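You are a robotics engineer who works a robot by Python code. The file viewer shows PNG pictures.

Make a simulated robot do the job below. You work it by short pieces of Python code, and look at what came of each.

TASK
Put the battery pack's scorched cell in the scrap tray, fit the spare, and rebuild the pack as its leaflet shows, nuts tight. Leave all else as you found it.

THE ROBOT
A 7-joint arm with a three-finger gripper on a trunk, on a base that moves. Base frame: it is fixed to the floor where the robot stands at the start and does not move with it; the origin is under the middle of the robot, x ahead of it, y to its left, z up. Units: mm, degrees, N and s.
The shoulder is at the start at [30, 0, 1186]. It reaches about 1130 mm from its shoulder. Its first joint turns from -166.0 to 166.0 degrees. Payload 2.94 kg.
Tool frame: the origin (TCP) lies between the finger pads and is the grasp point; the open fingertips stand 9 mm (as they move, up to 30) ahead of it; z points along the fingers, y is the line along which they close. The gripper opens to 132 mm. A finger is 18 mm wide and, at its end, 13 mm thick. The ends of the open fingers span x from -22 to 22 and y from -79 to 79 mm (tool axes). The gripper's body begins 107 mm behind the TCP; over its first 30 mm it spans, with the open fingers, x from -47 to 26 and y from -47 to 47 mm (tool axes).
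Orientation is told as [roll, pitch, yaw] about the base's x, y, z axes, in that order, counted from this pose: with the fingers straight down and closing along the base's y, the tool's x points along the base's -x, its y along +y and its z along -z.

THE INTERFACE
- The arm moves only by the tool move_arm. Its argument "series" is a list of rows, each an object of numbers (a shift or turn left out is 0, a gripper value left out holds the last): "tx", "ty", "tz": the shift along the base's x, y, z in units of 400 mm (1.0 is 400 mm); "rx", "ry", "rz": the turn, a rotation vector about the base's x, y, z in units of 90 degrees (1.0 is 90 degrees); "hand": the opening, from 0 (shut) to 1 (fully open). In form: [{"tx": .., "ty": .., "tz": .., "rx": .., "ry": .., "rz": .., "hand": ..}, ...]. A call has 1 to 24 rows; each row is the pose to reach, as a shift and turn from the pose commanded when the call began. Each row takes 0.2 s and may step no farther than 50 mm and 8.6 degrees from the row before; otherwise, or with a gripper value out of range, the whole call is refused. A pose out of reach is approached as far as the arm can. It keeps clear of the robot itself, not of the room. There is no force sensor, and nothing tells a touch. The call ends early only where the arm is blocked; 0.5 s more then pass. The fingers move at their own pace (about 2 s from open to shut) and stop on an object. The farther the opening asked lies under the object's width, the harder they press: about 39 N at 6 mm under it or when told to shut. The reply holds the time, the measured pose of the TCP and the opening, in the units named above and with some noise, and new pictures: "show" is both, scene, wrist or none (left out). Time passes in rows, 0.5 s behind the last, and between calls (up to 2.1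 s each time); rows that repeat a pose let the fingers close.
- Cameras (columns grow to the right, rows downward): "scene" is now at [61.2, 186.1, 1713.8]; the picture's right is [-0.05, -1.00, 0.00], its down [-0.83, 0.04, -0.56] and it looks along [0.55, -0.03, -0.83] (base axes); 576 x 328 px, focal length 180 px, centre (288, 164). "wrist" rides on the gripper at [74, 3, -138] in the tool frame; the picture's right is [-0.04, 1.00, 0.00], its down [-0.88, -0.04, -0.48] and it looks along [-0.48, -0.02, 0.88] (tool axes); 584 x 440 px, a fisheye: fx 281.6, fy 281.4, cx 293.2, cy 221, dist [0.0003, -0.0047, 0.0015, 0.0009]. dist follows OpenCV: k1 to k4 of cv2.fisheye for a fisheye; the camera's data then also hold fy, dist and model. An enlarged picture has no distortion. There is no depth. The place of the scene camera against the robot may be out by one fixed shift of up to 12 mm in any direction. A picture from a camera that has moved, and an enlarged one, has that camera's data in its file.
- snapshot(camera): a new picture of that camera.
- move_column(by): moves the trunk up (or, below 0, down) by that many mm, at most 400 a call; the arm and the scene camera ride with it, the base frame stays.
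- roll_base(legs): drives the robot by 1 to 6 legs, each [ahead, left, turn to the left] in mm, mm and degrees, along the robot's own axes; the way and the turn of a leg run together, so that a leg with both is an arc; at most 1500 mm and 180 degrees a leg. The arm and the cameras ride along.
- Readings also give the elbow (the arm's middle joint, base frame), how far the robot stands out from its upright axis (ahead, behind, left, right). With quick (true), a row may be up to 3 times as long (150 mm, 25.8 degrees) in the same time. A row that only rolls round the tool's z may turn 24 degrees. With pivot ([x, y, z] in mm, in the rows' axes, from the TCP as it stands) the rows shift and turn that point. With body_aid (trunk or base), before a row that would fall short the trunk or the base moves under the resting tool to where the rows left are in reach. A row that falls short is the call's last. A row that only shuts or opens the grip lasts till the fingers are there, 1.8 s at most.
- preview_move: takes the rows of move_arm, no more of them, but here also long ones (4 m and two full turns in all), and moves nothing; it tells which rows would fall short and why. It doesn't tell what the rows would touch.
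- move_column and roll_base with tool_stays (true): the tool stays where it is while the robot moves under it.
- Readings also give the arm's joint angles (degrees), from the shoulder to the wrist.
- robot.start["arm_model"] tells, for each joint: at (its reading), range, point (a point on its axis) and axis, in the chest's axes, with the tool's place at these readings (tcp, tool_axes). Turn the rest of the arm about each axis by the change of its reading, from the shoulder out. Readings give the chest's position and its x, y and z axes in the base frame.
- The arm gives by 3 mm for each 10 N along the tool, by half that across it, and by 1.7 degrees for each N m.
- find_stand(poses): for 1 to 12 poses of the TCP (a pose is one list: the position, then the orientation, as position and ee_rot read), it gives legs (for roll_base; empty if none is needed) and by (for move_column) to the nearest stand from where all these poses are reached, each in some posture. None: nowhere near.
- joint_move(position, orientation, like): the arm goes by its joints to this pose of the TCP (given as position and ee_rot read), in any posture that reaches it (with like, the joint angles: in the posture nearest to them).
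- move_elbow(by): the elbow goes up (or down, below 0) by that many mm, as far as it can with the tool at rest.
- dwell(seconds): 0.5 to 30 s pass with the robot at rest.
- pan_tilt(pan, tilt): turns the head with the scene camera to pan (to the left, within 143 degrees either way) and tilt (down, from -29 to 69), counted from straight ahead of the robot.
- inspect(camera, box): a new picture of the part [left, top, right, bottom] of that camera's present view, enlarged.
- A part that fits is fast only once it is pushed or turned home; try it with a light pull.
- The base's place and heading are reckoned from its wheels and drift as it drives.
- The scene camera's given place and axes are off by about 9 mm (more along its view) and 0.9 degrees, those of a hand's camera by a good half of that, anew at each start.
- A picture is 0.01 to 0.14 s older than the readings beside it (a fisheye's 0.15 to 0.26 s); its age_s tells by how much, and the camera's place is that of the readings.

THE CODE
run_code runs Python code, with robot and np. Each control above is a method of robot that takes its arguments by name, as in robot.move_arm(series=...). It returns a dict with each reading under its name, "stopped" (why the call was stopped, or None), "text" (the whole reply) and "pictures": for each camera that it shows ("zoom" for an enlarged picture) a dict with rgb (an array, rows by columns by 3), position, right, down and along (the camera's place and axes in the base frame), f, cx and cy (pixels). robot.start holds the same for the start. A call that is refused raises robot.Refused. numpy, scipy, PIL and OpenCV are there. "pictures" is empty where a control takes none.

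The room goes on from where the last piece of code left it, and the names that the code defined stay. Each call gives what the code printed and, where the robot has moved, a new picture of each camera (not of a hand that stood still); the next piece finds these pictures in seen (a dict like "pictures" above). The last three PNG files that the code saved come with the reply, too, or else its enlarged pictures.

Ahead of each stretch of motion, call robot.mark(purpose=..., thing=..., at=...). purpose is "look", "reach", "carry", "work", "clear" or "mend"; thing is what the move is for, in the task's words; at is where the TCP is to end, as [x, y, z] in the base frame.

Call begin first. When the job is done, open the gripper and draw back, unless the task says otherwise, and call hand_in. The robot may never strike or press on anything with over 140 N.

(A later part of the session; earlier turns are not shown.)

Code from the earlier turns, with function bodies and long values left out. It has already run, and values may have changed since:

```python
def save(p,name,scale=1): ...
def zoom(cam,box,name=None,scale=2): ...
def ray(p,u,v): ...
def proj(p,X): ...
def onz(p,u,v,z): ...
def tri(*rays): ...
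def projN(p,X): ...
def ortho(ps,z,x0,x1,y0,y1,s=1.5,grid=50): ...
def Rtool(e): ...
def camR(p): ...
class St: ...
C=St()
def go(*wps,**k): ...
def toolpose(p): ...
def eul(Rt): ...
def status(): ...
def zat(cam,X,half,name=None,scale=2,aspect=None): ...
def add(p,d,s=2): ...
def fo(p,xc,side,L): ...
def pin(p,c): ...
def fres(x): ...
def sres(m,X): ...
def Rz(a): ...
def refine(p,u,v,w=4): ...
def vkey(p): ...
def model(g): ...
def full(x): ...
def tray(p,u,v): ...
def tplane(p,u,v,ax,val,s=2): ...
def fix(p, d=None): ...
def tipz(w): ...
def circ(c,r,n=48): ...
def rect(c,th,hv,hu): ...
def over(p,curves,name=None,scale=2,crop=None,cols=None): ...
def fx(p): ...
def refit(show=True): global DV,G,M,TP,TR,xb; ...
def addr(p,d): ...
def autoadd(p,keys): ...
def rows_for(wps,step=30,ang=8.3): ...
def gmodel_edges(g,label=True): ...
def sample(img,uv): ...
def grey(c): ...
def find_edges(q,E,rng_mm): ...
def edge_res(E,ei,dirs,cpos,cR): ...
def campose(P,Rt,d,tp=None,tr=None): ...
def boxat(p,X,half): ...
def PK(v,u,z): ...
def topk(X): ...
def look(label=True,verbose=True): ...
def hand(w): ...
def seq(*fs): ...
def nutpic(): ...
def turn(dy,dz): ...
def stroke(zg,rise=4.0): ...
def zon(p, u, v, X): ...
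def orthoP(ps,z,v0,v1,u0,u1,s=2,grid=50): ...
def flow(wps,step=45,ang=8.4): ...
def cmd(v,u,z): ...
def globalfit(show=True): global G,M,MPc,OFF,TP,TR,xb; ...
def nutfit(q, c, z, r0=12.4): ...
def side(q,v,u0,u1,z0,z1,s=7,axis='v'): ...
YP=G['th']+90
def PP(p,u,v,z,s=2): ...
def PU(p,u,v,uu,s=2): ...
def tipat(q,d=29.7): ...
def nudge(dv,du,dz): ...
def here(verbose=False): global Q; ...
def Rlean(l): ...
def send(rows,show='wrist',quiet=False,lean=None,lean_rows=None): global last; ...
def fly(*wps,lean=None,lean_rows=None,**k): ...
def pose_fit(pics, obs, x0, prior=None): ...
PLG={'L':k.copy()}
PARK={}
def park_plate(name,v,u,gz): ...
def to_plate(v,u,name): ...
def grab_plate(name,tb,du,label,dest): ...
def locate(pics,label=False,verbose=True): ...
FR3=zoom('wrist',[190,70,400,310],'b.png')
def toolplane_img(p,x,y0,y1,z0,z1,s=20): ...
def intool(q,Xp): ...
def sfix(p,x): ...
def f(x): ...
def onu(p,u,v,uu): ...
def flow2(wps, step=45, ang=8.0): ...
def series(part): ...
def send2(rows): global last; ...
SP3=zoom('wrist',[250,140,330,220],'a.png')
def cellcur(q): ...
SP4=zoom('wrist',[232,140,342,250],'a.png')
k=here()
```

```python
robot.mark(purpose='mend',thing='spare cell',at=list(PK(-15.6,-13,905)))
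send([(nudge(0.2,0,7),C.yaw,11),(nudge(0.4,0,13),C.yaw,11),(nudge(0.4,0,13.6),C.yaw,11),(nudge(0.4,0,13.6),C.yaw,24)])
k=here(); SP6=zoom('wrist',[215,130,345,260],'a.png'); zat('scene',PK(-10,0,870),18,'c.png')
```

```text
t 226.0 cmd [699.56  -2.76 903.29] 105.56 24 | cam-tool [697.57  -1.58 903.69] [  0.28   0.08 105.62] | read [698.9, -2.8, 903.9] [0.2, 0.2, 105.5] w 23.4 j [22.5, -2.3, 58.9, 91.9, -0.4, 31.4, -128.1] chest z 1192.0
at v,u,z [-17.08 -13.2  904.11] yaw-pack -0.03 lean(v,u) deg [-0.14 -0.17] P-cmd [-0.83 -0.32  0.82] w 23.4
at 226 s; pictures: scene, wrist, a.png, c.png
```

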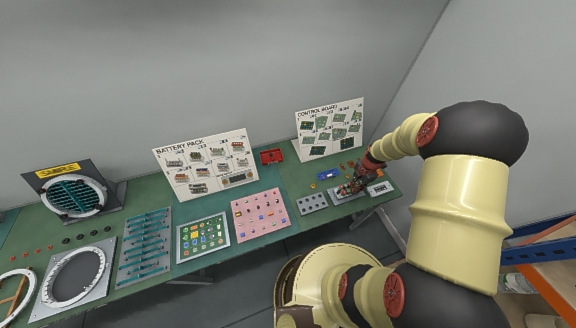

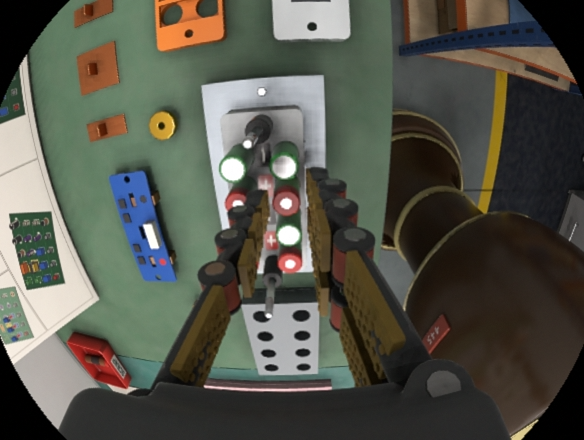

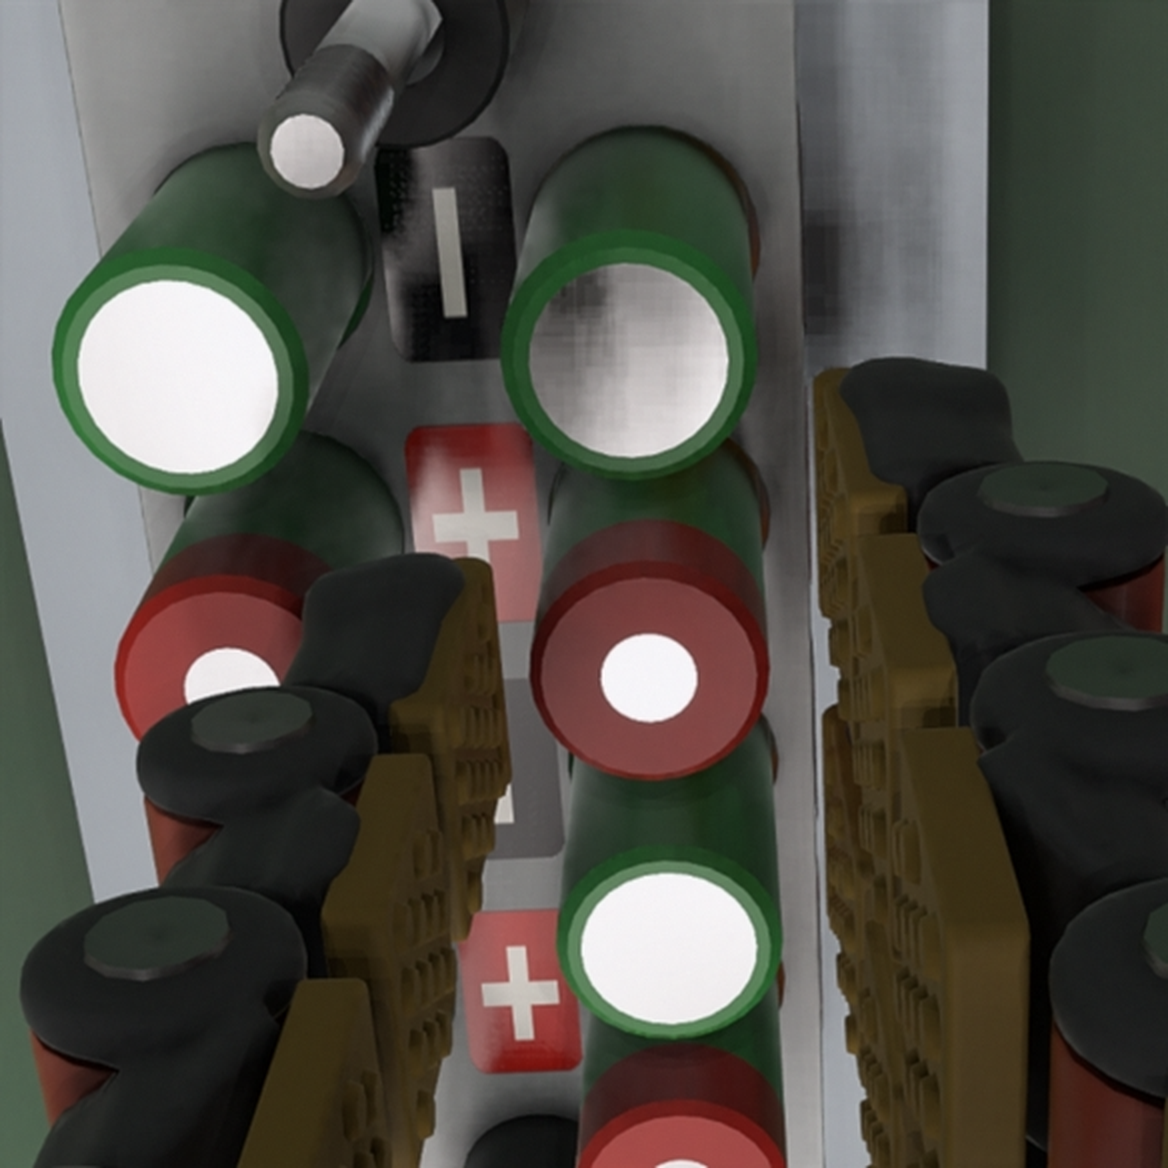

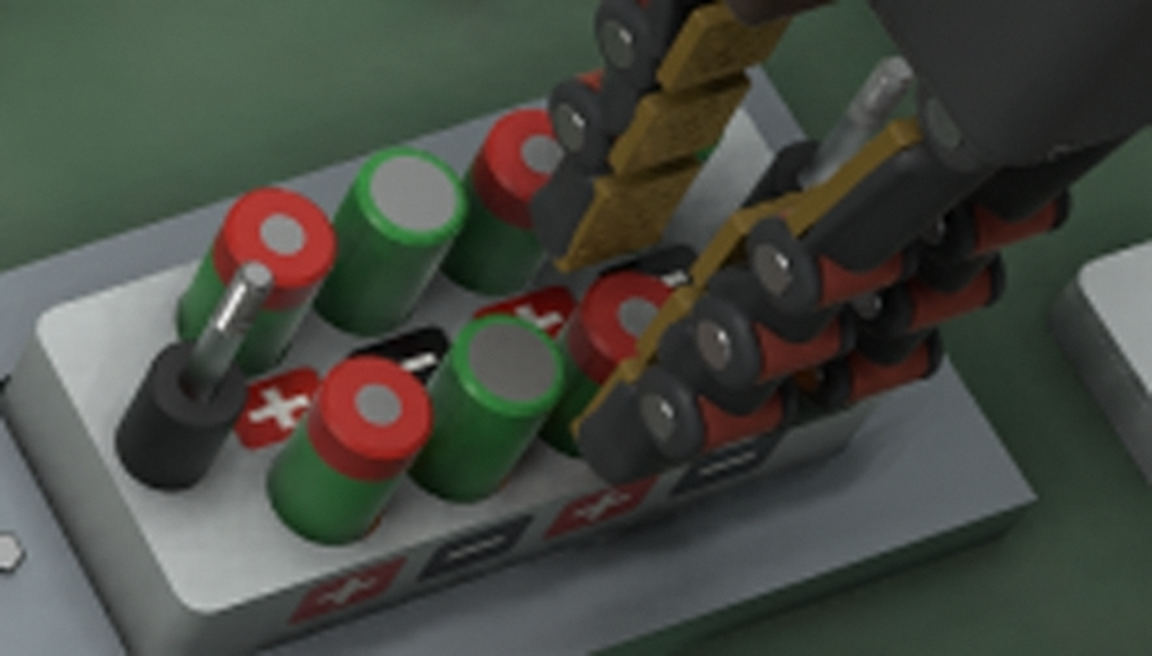

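```python
for nm,uv in (('nbR',(628,360)),('spare',(649,678)),('nbL',(668,948)),('backR',(178,377)),('back',(232,692))): print(nm,PP(SP6,*uv,874.2))
print('dia spare',PP(SP6,531,670,873.3)[0]-PP(SP6,769,665,873.3)[0],'nbR',PP(SP6,502,355,873.3)[0]-PP(SP6,758,350,873.3)[0],'nbL',PP(SP6,559,942,873.3)[0]-PP(SP6,781,938,873.3)[0])
print('stud',PP(SP6,307,151,903.5))
```

```text
nbR [-16.12 -36.48 874.2 ]
spare [-16.13 -11.93 874.2 ]
nbL [-16.23  11.74 874.2 ]
backR [ 15.64 -36.83 874.2 ]
back [ 15.3  -12.35 874.2 ]
dia spare 17.937725971108836 nbR 18.066099725383523 nbL 17.77218811893312
stud [ -0.46 -58.14 903.5 ]
at 226 s; pictures: none, as the robot has not moved
```

```python
h1,h2=PP(FR3,523,253,810.7),PP(FR3,569,1008,810.7); fc=(h1+h2)/2; fy=-np.degrees(np.arctan2(h2[0]-h1[0],h2[1]-h1[1])); print(h1,h2,fc,fy)
robot.mark(purpose='reach',thing='orange cell frame',at=list(PK(fc[0],fc[1],832)))
OFF=np.array([-0.6,-0.2,1.0])
fly((nudge(0,0,12),None,None,12),(nudge(0,0,42),None,72,30),(cmd(40,-165,940),None,None),(cmd(fc[0],fc[1],890),YP+fy,None),(cmd(fc[0],fc[1],848),None,None,21))
k=here(); FR4=zoom('wrist',[190,60,400,300],'a.png'); SV2=zat('wrist',PK(0,0,865),50,'b.png')
```

```text
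[  56.52 -254.08  810.7 ] [  56.21 -139.08  810.7 ] [  56.37 -196.58  810.7 ] 0.1550451327593975
t 228.5 cmd [ 819.26 -159.84  847.  ] 105.71 72 | cam-tool [ 817.24 -160.48  846.77] [ -0.12   0.03 105.56] | read [818.4, -160.5, 848.6] [0.0, -0.1, 105.6] w 71.4 j [31.6, 27.5, 48.1, 64.0, 0.2, 40.1, -137.7] chest z 1193.5
at v,u,z [  55.85 -196.48  848.05] yaw-pack 0.03 lean(v,u) deg [0.07 0.  ] P-cmd [-1.13 -0.24  1.05] w 71.4
at 229 s; pictures: scene, wrist, a.png, b.png
```

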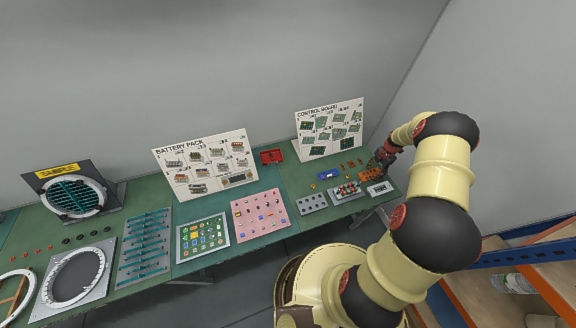

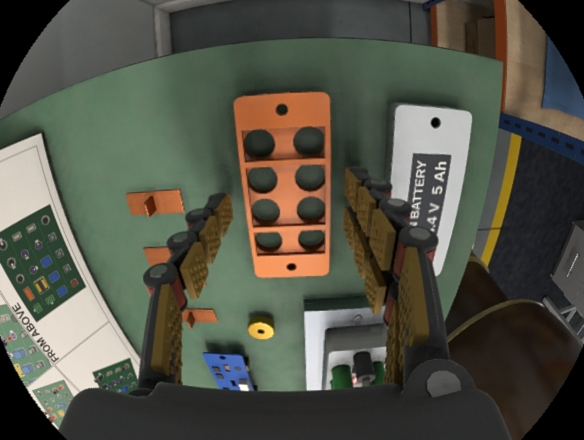

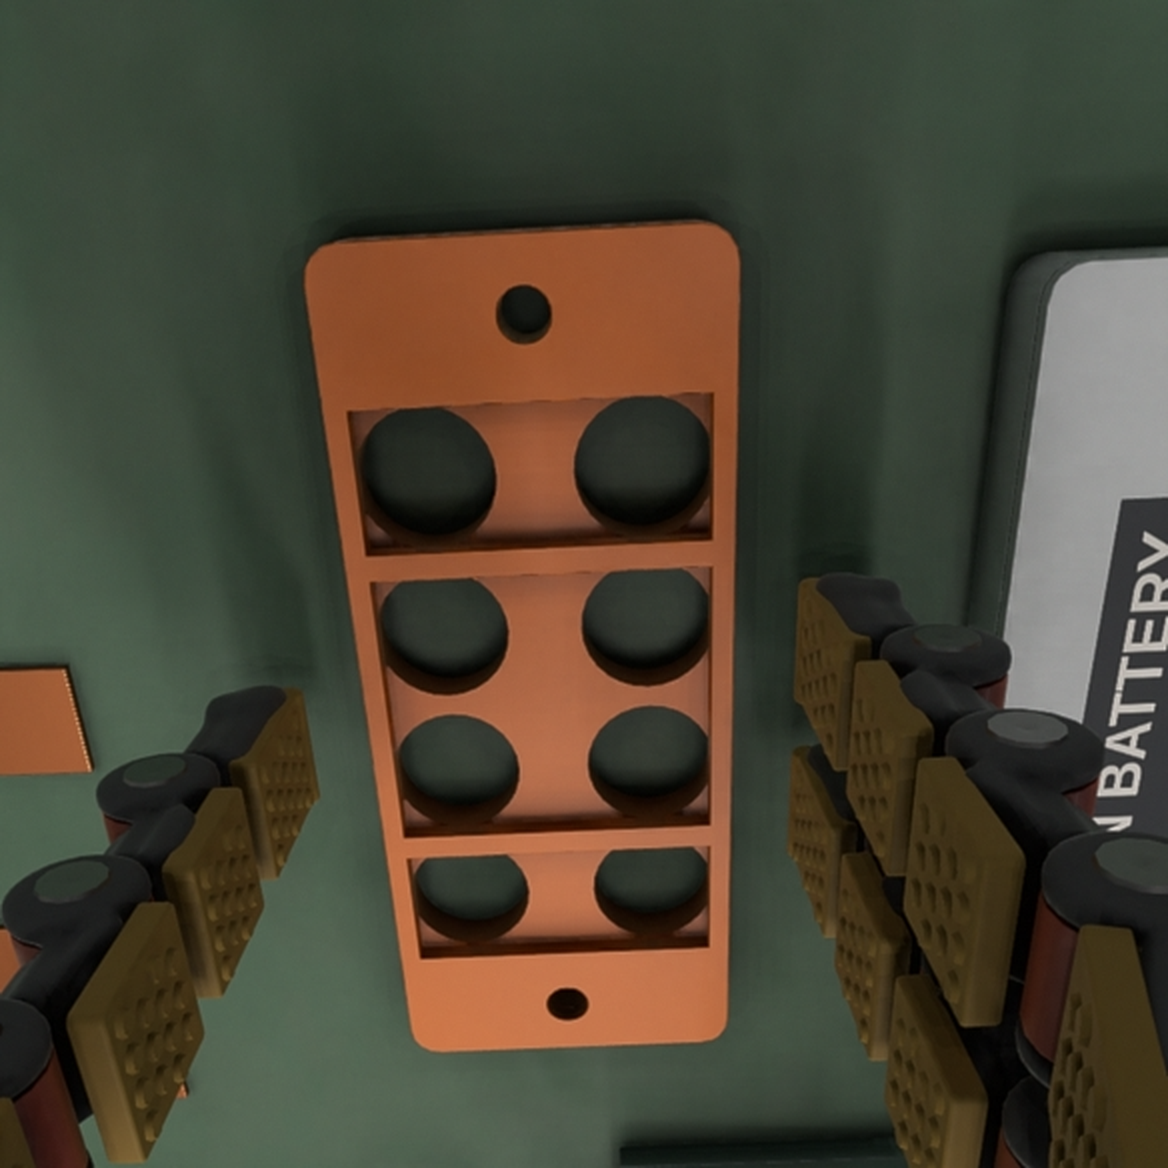

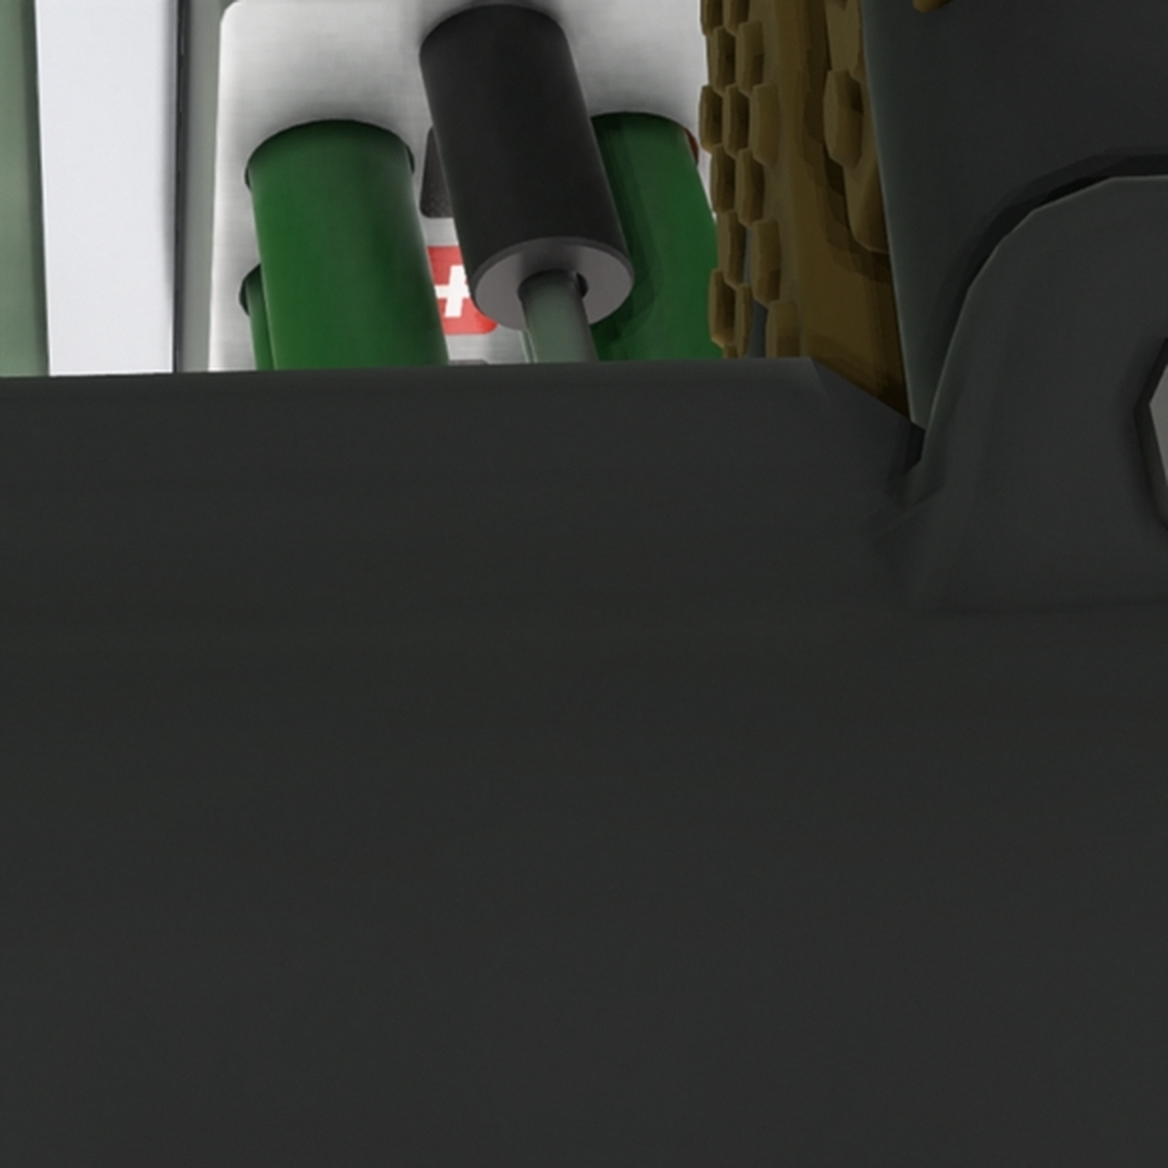

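```python
h1,h2=PP(FR4,524,314,810.7),PP(FR4,568,1004,810.7); fc=(h1+h2)/2; print(h1,h2)
k=topk(Q['P'])
fly((nudge(fc[0]-k[0],fc[1]-k[1],831.8-k[2]),None,None,8)); send(hand(48),quiet=True); k=here(); FG=k.copy(); FR5=zoom('wrist',[190,70,400,310])
robot.mark(purpose='carry',thing='orange cell frame',at=list(PK(0,0,898.8)))
fly((nudge(0,0,15),None,None,10),(cmd(45,-185,925),None,None,40),(cmd(25,-130,955),YP,None),(cmd(0,-0.2,953),None,None,36),(cmd(0,-0.2,940.5),None,None,6.5))
k=here(); FR6=zoom('wrist',[190,70,400,310],'a.png'); zat('scene',PK(0,0,890),22,'c.png')
```

```text
[  56.45 -253.76  810.7 ] [  56.3  -138.67  810.7 ]
t 229.7 cmd [ 819.71 -159.45  830.75] 105.71 72 | cam-tool [ 818.79 -159.94  831.46] [ -0.1   -0.04 105.6 ] | read [821.0, -160.7, 830.5] [0.0, 0.0, 105.5] w 71.4 j [31.5, 29.1, 48.3, 63.2, 0.2, 39.0, -137.7] chest z 1193.5
at v,u,z [  57.37 -196.78  831.27] yaw-pack 0.05 lean(v,u) deg [-0.06  0.07] P-cmd [-0.03 -0.51  0.52] w 57.4
t 233.9 cmd [712.29  14.23 939.5 ] 105.56 48 | cam-tool [711.7   15.81 940.26] [ -0.05  -0.12 105.54] | read [714.0, 15.5, 940.2] [0.0, 0.0, 105.5] w 57.4 j [20.0, -3.5, 54.5, 93.9, 0.2, 35.0, -126.1] chest z 1191.7
at v,u,z [  1.64  -0.58 940.19] yaw-pack 0.03 lean(v,u) deg [0.08 0.09] P-cmd [ 1.08 -0.12  0.69] w 57.4
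at 234 s; pictures: scene, wrist, a.png, c.png
```

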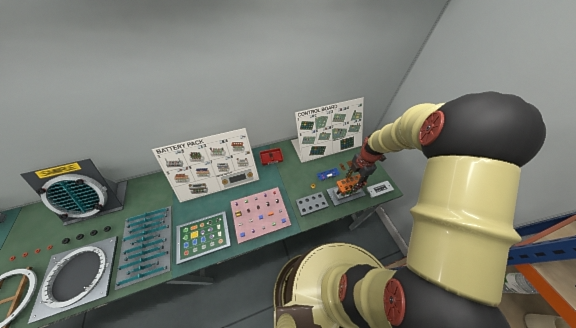

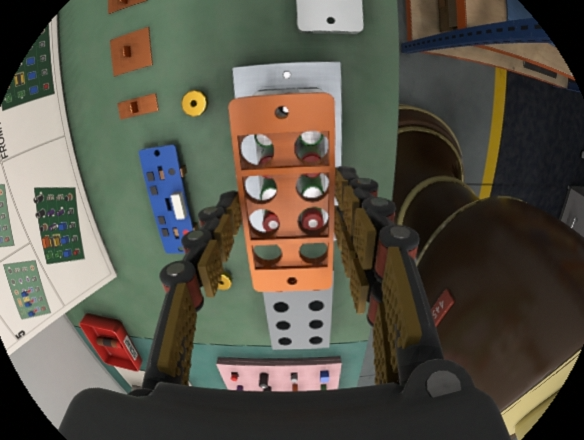

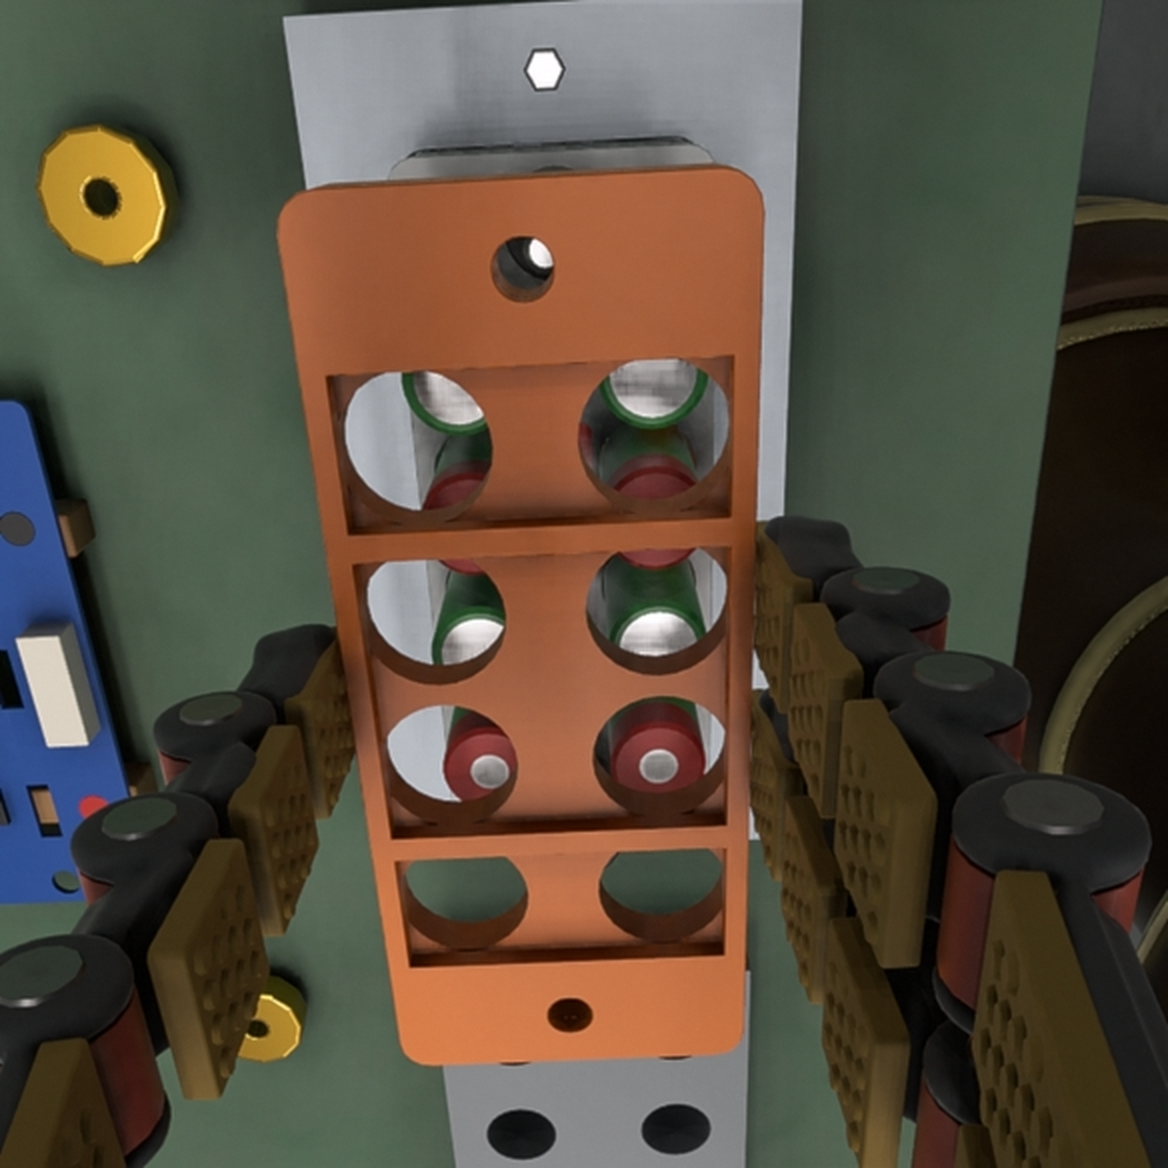

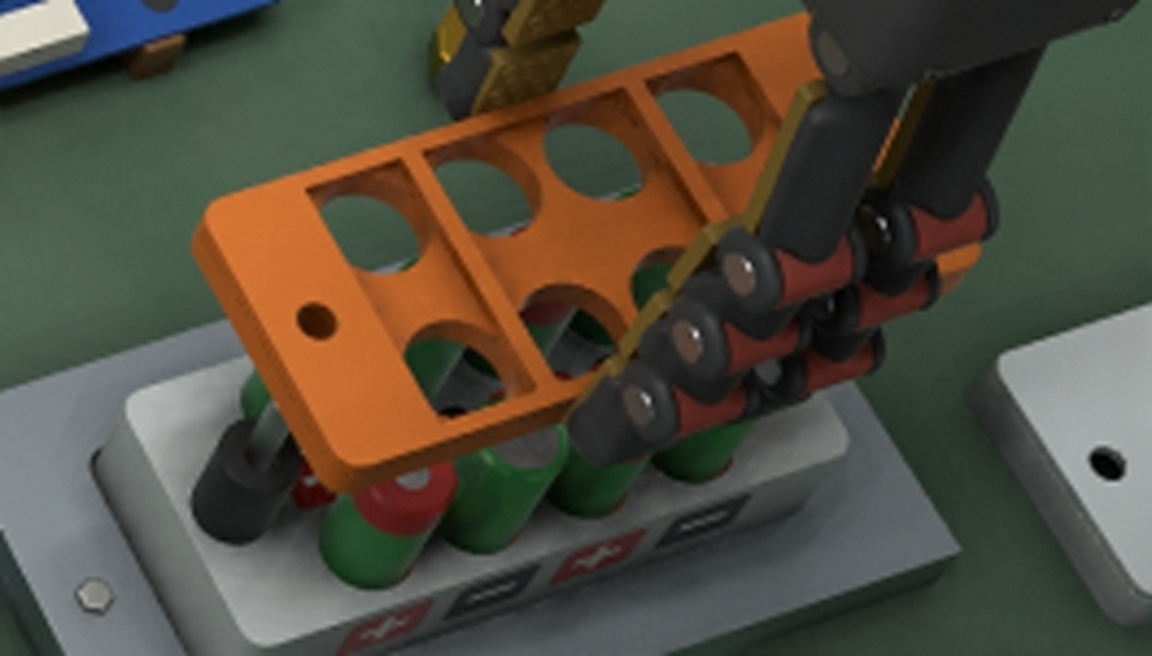

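```python
zt=topk(Q['P'])[2]-(FG[2]-810.7)
FR7=zoom('wrist',[262,92,302,132],'a.png')
print('holes',PP(FR6,522,269,zt),PP(FR6,570,1015,zt),'stud',PP(FR6,545,253,903.5),'cells',PP(FR6,489,770,874.2),PP(FR6,657,765,874.2))
print('pocket corners',PP(FR6,326,376,zt),PP(FR6,735,354,zt),PP(FR6,410,967,zt),PP(FR6,726,955,zt))
```

```text
holes [  1.79 -57.79 919.62] [  1.68  57.27 919.62] stud [ -0.62 -57.87 903.5 ] cells [ 16.19  35.47 874.2 ] [-15.76  35.9  874.2 ]
pocket corners [ 27.05 -46.54 919.62] [-23.84 -46.76 919.62] [ 26.98  46.1  919.62] [-23.91  46.09 919.62]
at 234 s; pictures: a.png
```

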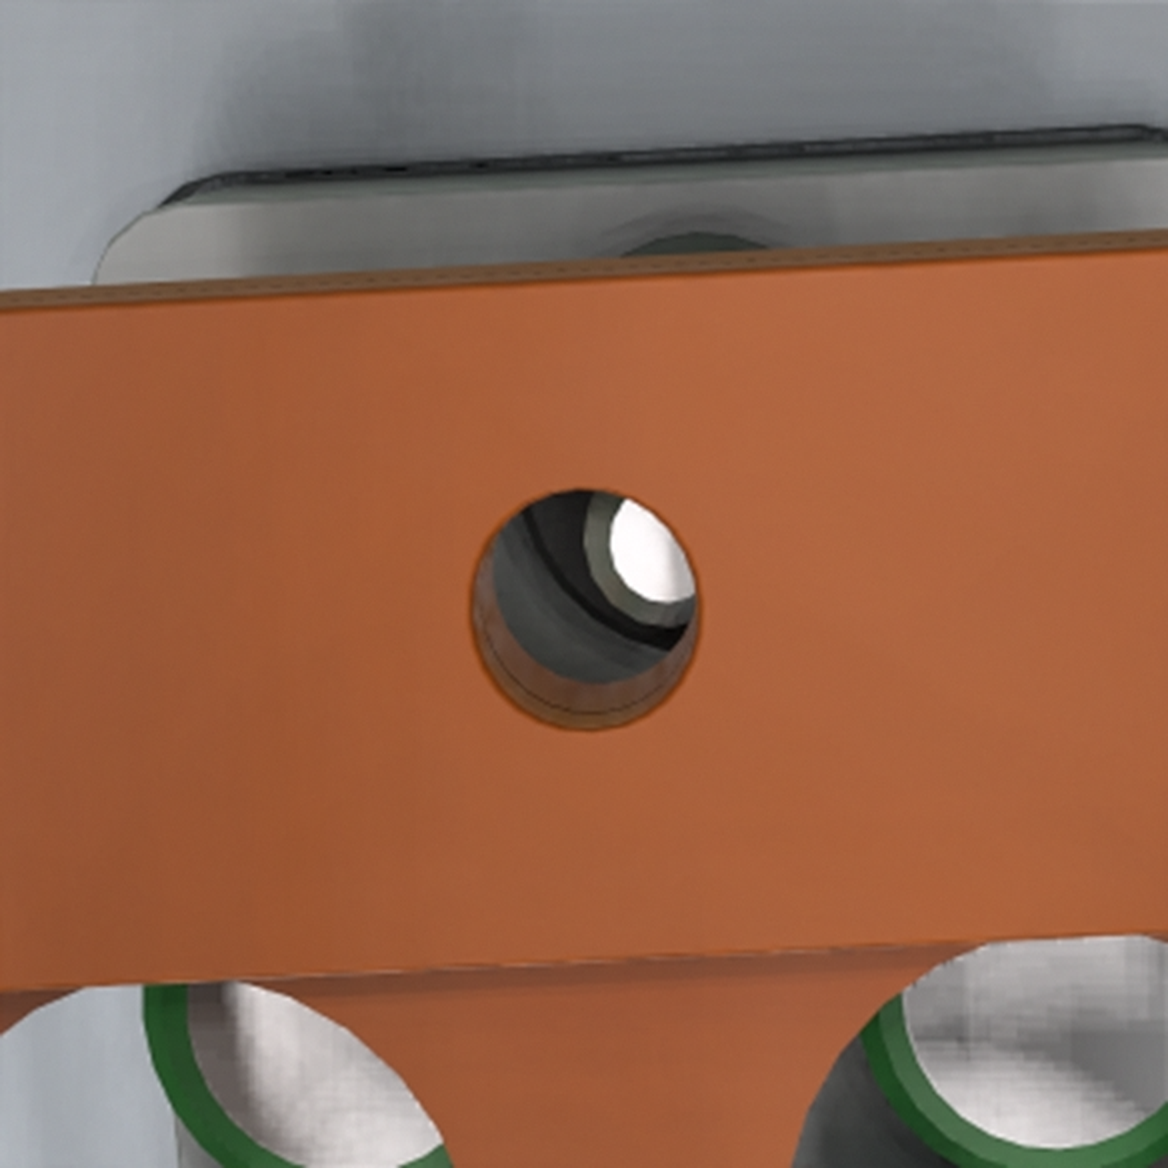

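```python
print(PP(FR7,663,547,903.5),PP(FR7,587,610,zt-1.2))
fly((nudge(-1.9,-0.1,-0.5),C.yaw-0.45,None),(nudge(-1.9,-0.1,-9),None,None,3),(nudge(-1.9,-0.1,-30),None,None,7))
k=here(); FR8=zoom('wrist',[190,70,400,310],'a.png')
```

```text
[ -0.49 -58.06 903.5 ] [  1.73 -57.67 918.42]
t 235.7 cmd [710.48  13.62 909.5 ] 105.11 48 | cam-tool [708.55  13.51 909.83] [ -0.02   0.05 105.23] | read [710.8, 13.7, 910.9] [-0.1, 0.0, 105.2] w 57.4 j [20.3, -1.2, 56.2, 93.1, 0.1, 31.5, -126.1] chest z 1192.2
at v,u,z [ -1.25  -0.7  911.93] yaw-pack -0.38 lean(v,u) deg [0.11 0.01] P-cmd [ 0.14 -0.41  2.43] w 57.4
at 236 s; pictures: scene, wrist, a.png
```

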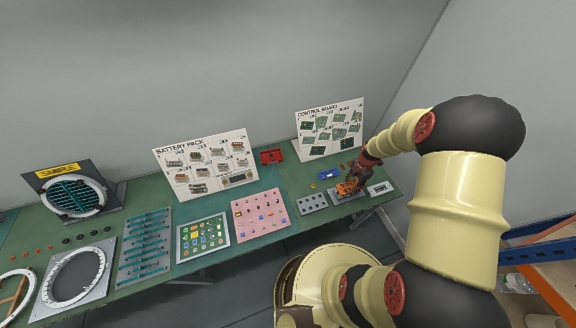

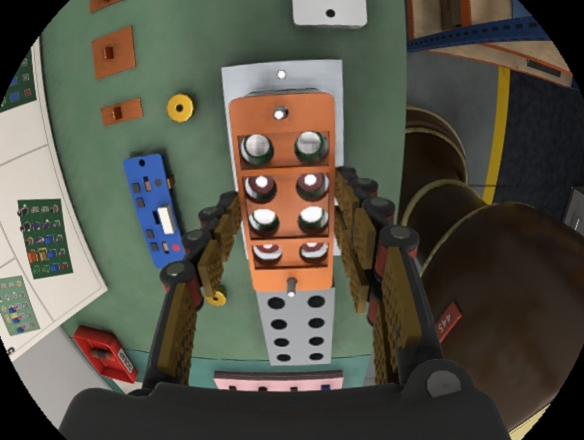

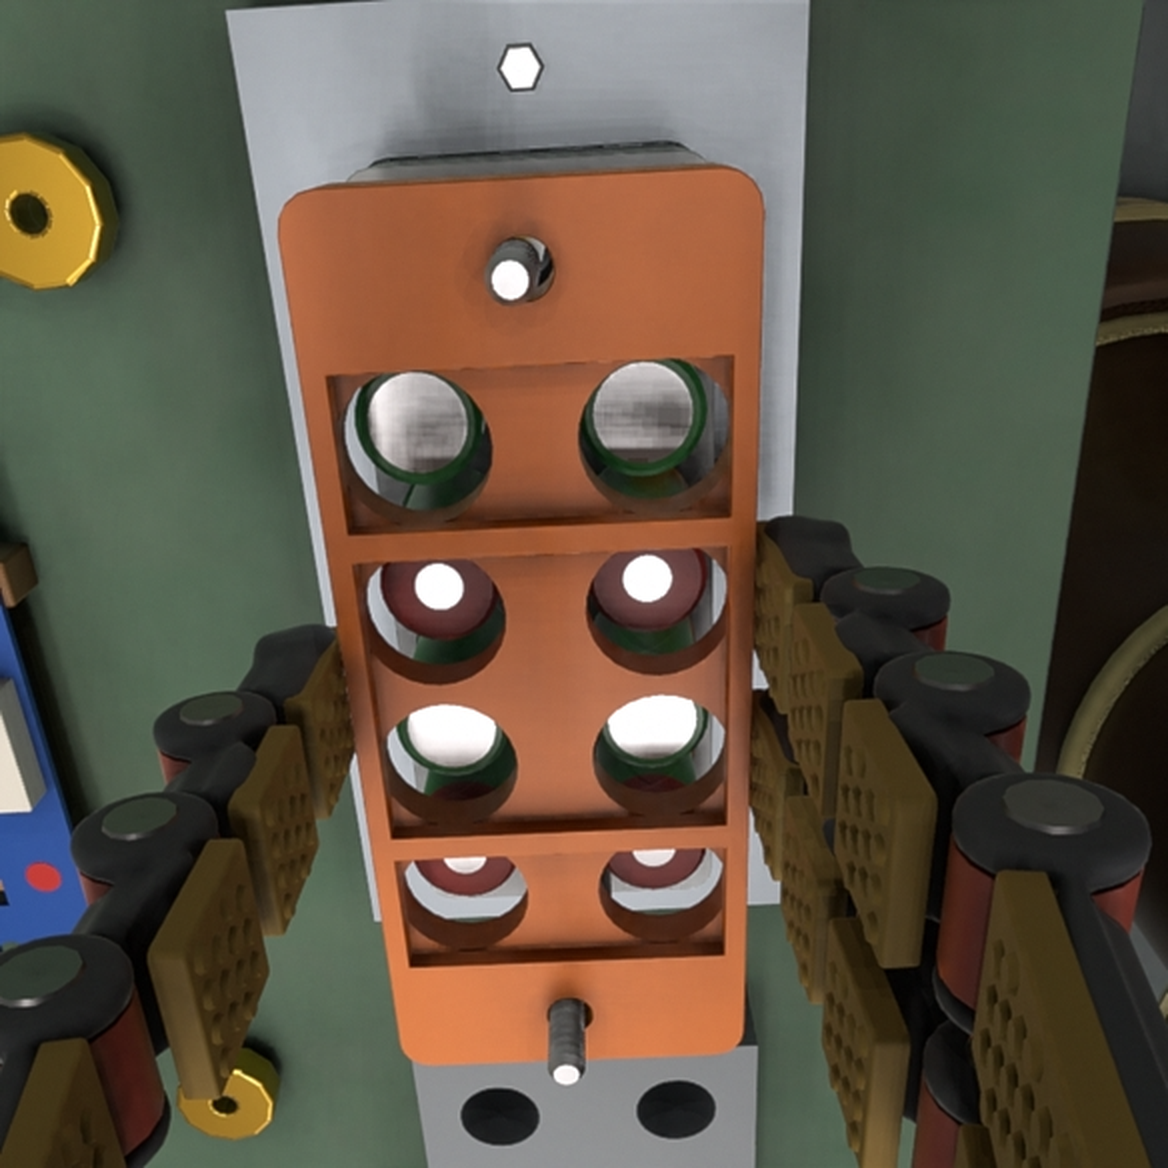

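```python
zt=topk(Q['P'])[2]-21.7
print('holes',PP(FR8,522,269,zt),PP(FR8,570,1015,zt),'studs',PP(FR8,510,280,903.5),PP(FR8,566,1075,903.5))
fly((nudge(0.75,0.2,-1),None,None),(nudge(0.75,0.2,-13),None,None,3))
k=here(); FR9=zoom('wrist',[190,70,400,310],'a.png')
```

```text
holes [ -1.43 -57.82 890.23] [ -0.73  58.   890.23] studs [ -0.64 -58.15 903.5 ] [ -0.1   58.74 903.5 ]
t 237.1 cmd [711.15  14.02 896.5 ] 105.11 48 | cam-tool [709.9   14.45 900.86] [  0.01  -0.05 105.08] | read [710.9, 14.2, 900.1] [-0.1, 0.0, 105.1] w 57.4 j [20.2, 0.1, 56.7, 92.4, 0.3, 30.6, -126.0] chest z 1191.3
at v,u,z [ -0.75  -0.02 899.57] yaw-pack -0.47 lean(v,u) deg [-0.01  0.12] P-cmd [-0.23 -0.02  3.07] w 57.4
at 237 s; pictures: scene, wrist, a.png
```

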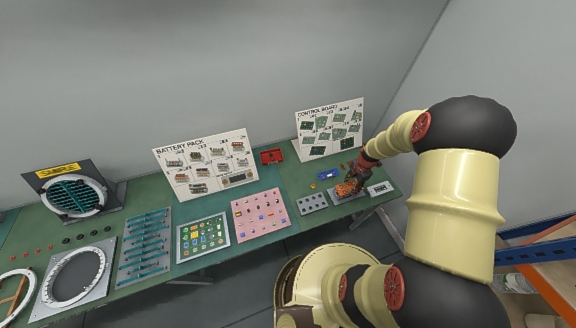

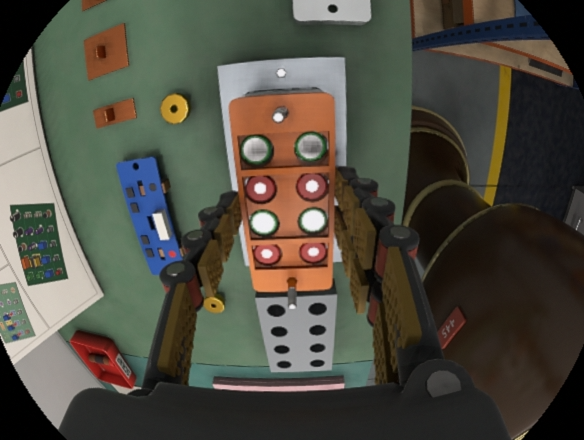

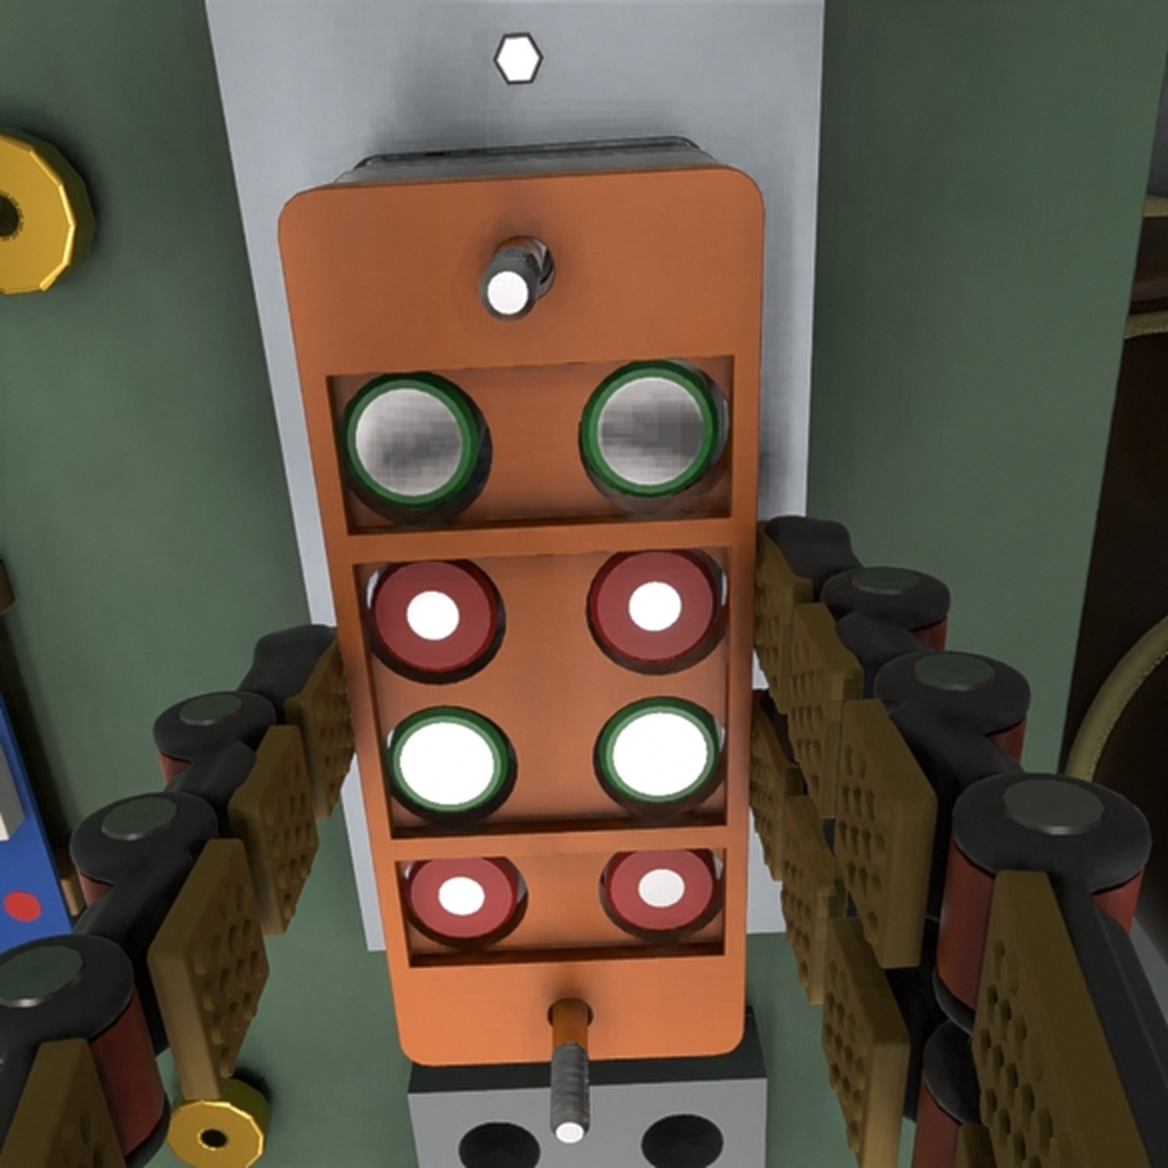

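```python
TABS={}
for n,a,b in (('L',(428,475),(436,582)),('M',(429,465),(436,572)),('R',(440,592),(444,693))):
    A,B=PP(PARK[n][2],*a,813.7,1.5),PP(PARK[n][2],*b,813.7,1.5); TABS[n]=(A+B)/2; print(n,A,B)
robot.mark(purpose='clear',thing='orange cell frame',at=list(C.p+[0,0,40]))
send(seq(lambda:[(nudge(0,0,1.2),C.yaw,C.w)],lambda:hand(70)),quiet=True); k=here(); FR10=zoom('wrist',[190,70,400,310],'b.png')
def to_parked(n,du,label):
    t=TABS[n]; robot.mark(purpose='reach',thing=label,at=list(PK(t[0],t[1]+du,832)))
    k0=topk(C.p+OFF)
    fly((np.r_[C.p[:2],942],None,None,16),(cmd(t[0]-50,t[1]+du+(k0[1]-t[1])*0.25,935),YP,13),(cmd(t[0],t[1]+du,885),None,None),(cmd(t[0],t[1]+du,848),None,None,19))
    k=here(); return zoom('wrist',[228,130,348,250],'a.png')
PA=to_parked('L',-5.6,'left bus plate')
```

```text
L [158.41 -65.51 813.7 ] [158.52 -75.45 813.7 ]
M [ 159.07 -126.27  813.7 ] [ 159.12 -136.16  813.7 ]
R [ 160.41 -188.88  813.7 ] [ 160.21 -198.88  813.7 ]
at v,u,z [ -0.85  -0.15 898.69] yaw-pack -0.46 lean(v,u) deg [-0.09  0.16] P-cmd [-0.3  -0.17  0.99] w 70.0
t 240.7 cmd [885.3  -16.37 847.  ] 105.56 13 | cam-tool [883.93 -16.21 847.17] [  0.1   -0.21 105.36] | read [885.7, -16.9, 848.3] [0.1, -0.3, 105.4] w 12.7 j [17.3, 27.6, 48.0, 63.8, 0.2, 40.5, -123.2] chest z 1192.1
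at v,u,z [158.81 -77.27 846.98] yaw-pack -0.21 lean(v,u) deg [-0.04  0.24] P-cmd [ 0.05 -1.25 -0.02] w 12.7
at 241 s; pictures: scene, wrist, b.png, a.png
```

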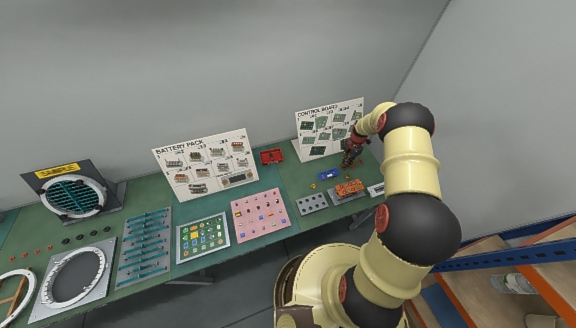

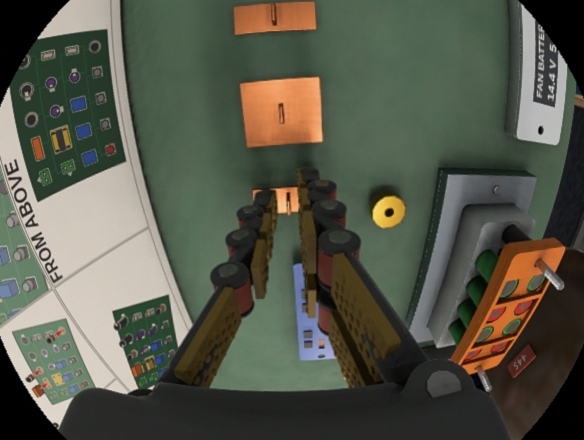

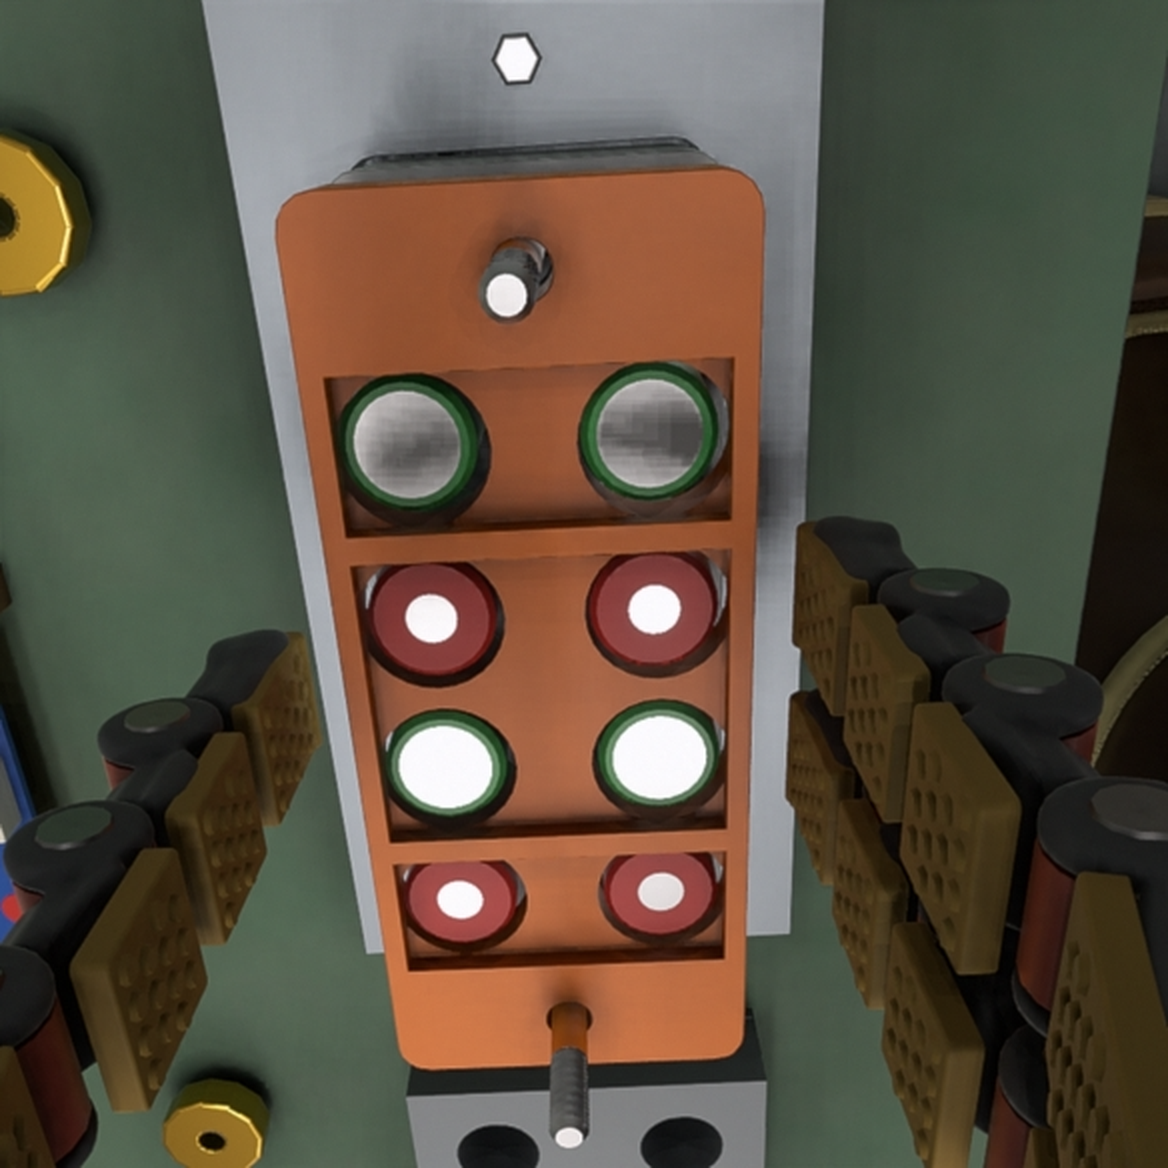

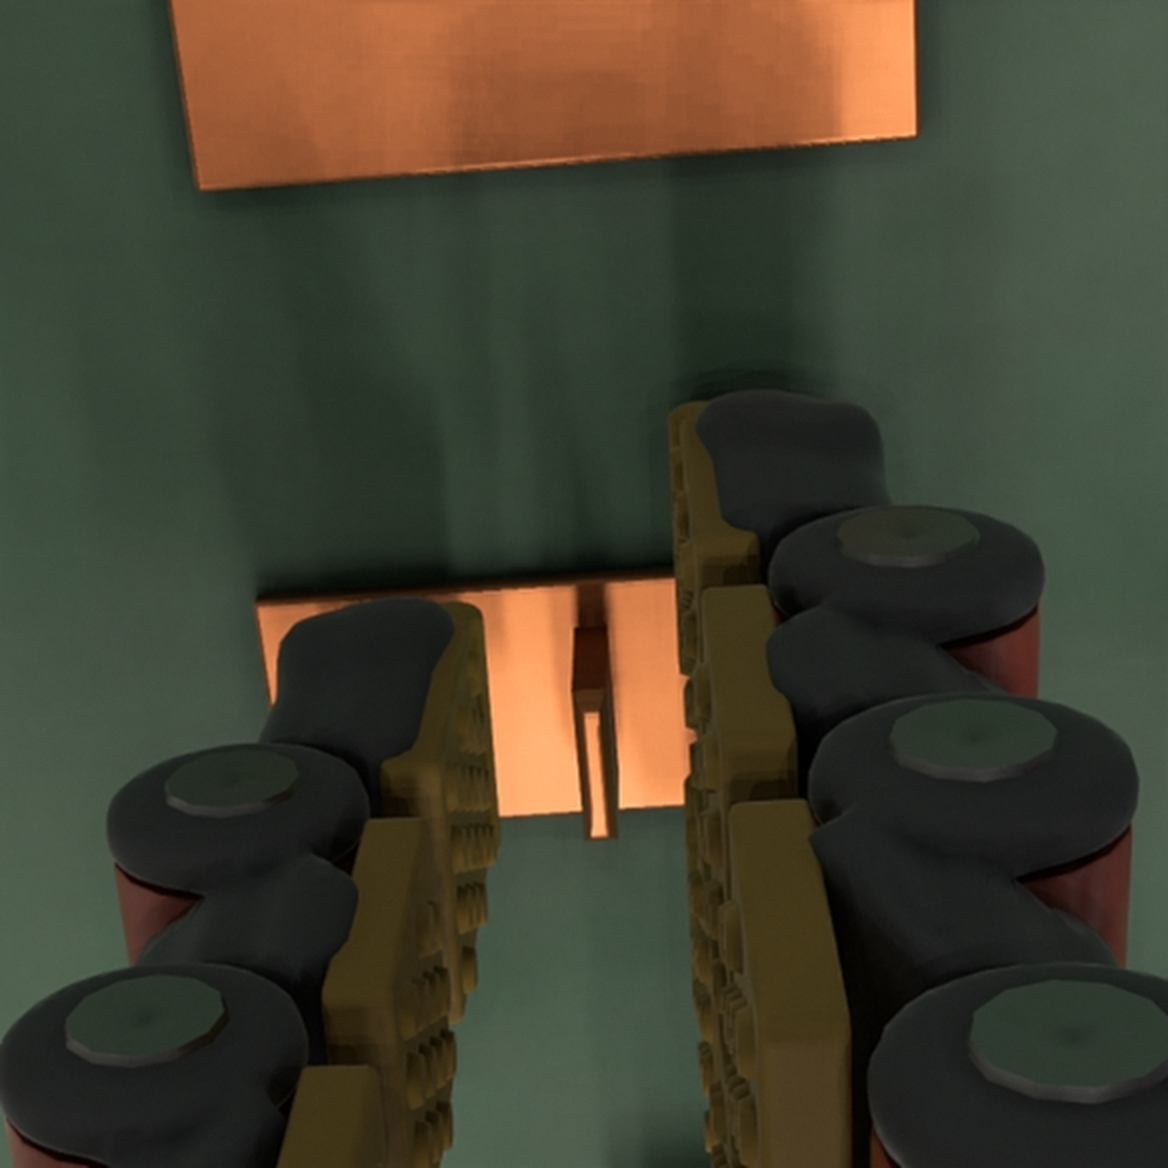

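```python
print(C,OFF)
print(PP(PA,592,712,813.7),PP(PA,599,836,813.7))
```

```text
<St object at 0x7ff44bc6d160> [-0.6 -0.2  1. ]
[158.6  -75.67 813.7 ] [158.68 -65.88 813.7 ]
at 241 s; pictures: none, as the robot has not moved
```

```python
k=here(); a=zoom('wrist',[228,130,348,250],'a.png')
s=robot.snapshot(camera='scene')['pictures']['scene']; save(s,'s.png',2)
w=robot.snapshot(camera='wrist')['pictures']['wrist']; save(w,'w.png',2)
print(PLG, {n:(p[0],p[1]) for n,p in PARK.items()})
```

```text
at v,u,z [158.82 -77.28 847.06] yaw-pack -0.21 lean(v,u) deg [-0.02  0.23] P-cmd [ 0.06 -1.26  0.06] w 12.7
{'L': array([  0.78,  29.98, 907.38]), 'M': array([  0.77,  -7.13, 906.72]), 'R': array([  0.85, -31.85, 907.24])} {'L': (array([885.89, -15.12, 831.5 ]), array([158.75, -76.28, 832.02])), 'M': (array([902.79, -75.81, 830.9 ]), array([ 159.18, -137.93,  831.86])), 'R': (array([ 916.2 , -123.98,  831.4 ]), array([ 160.29, -188.46,  832.6 ]))}
at 241 s; pictures: a.png, s.png, w.png
```

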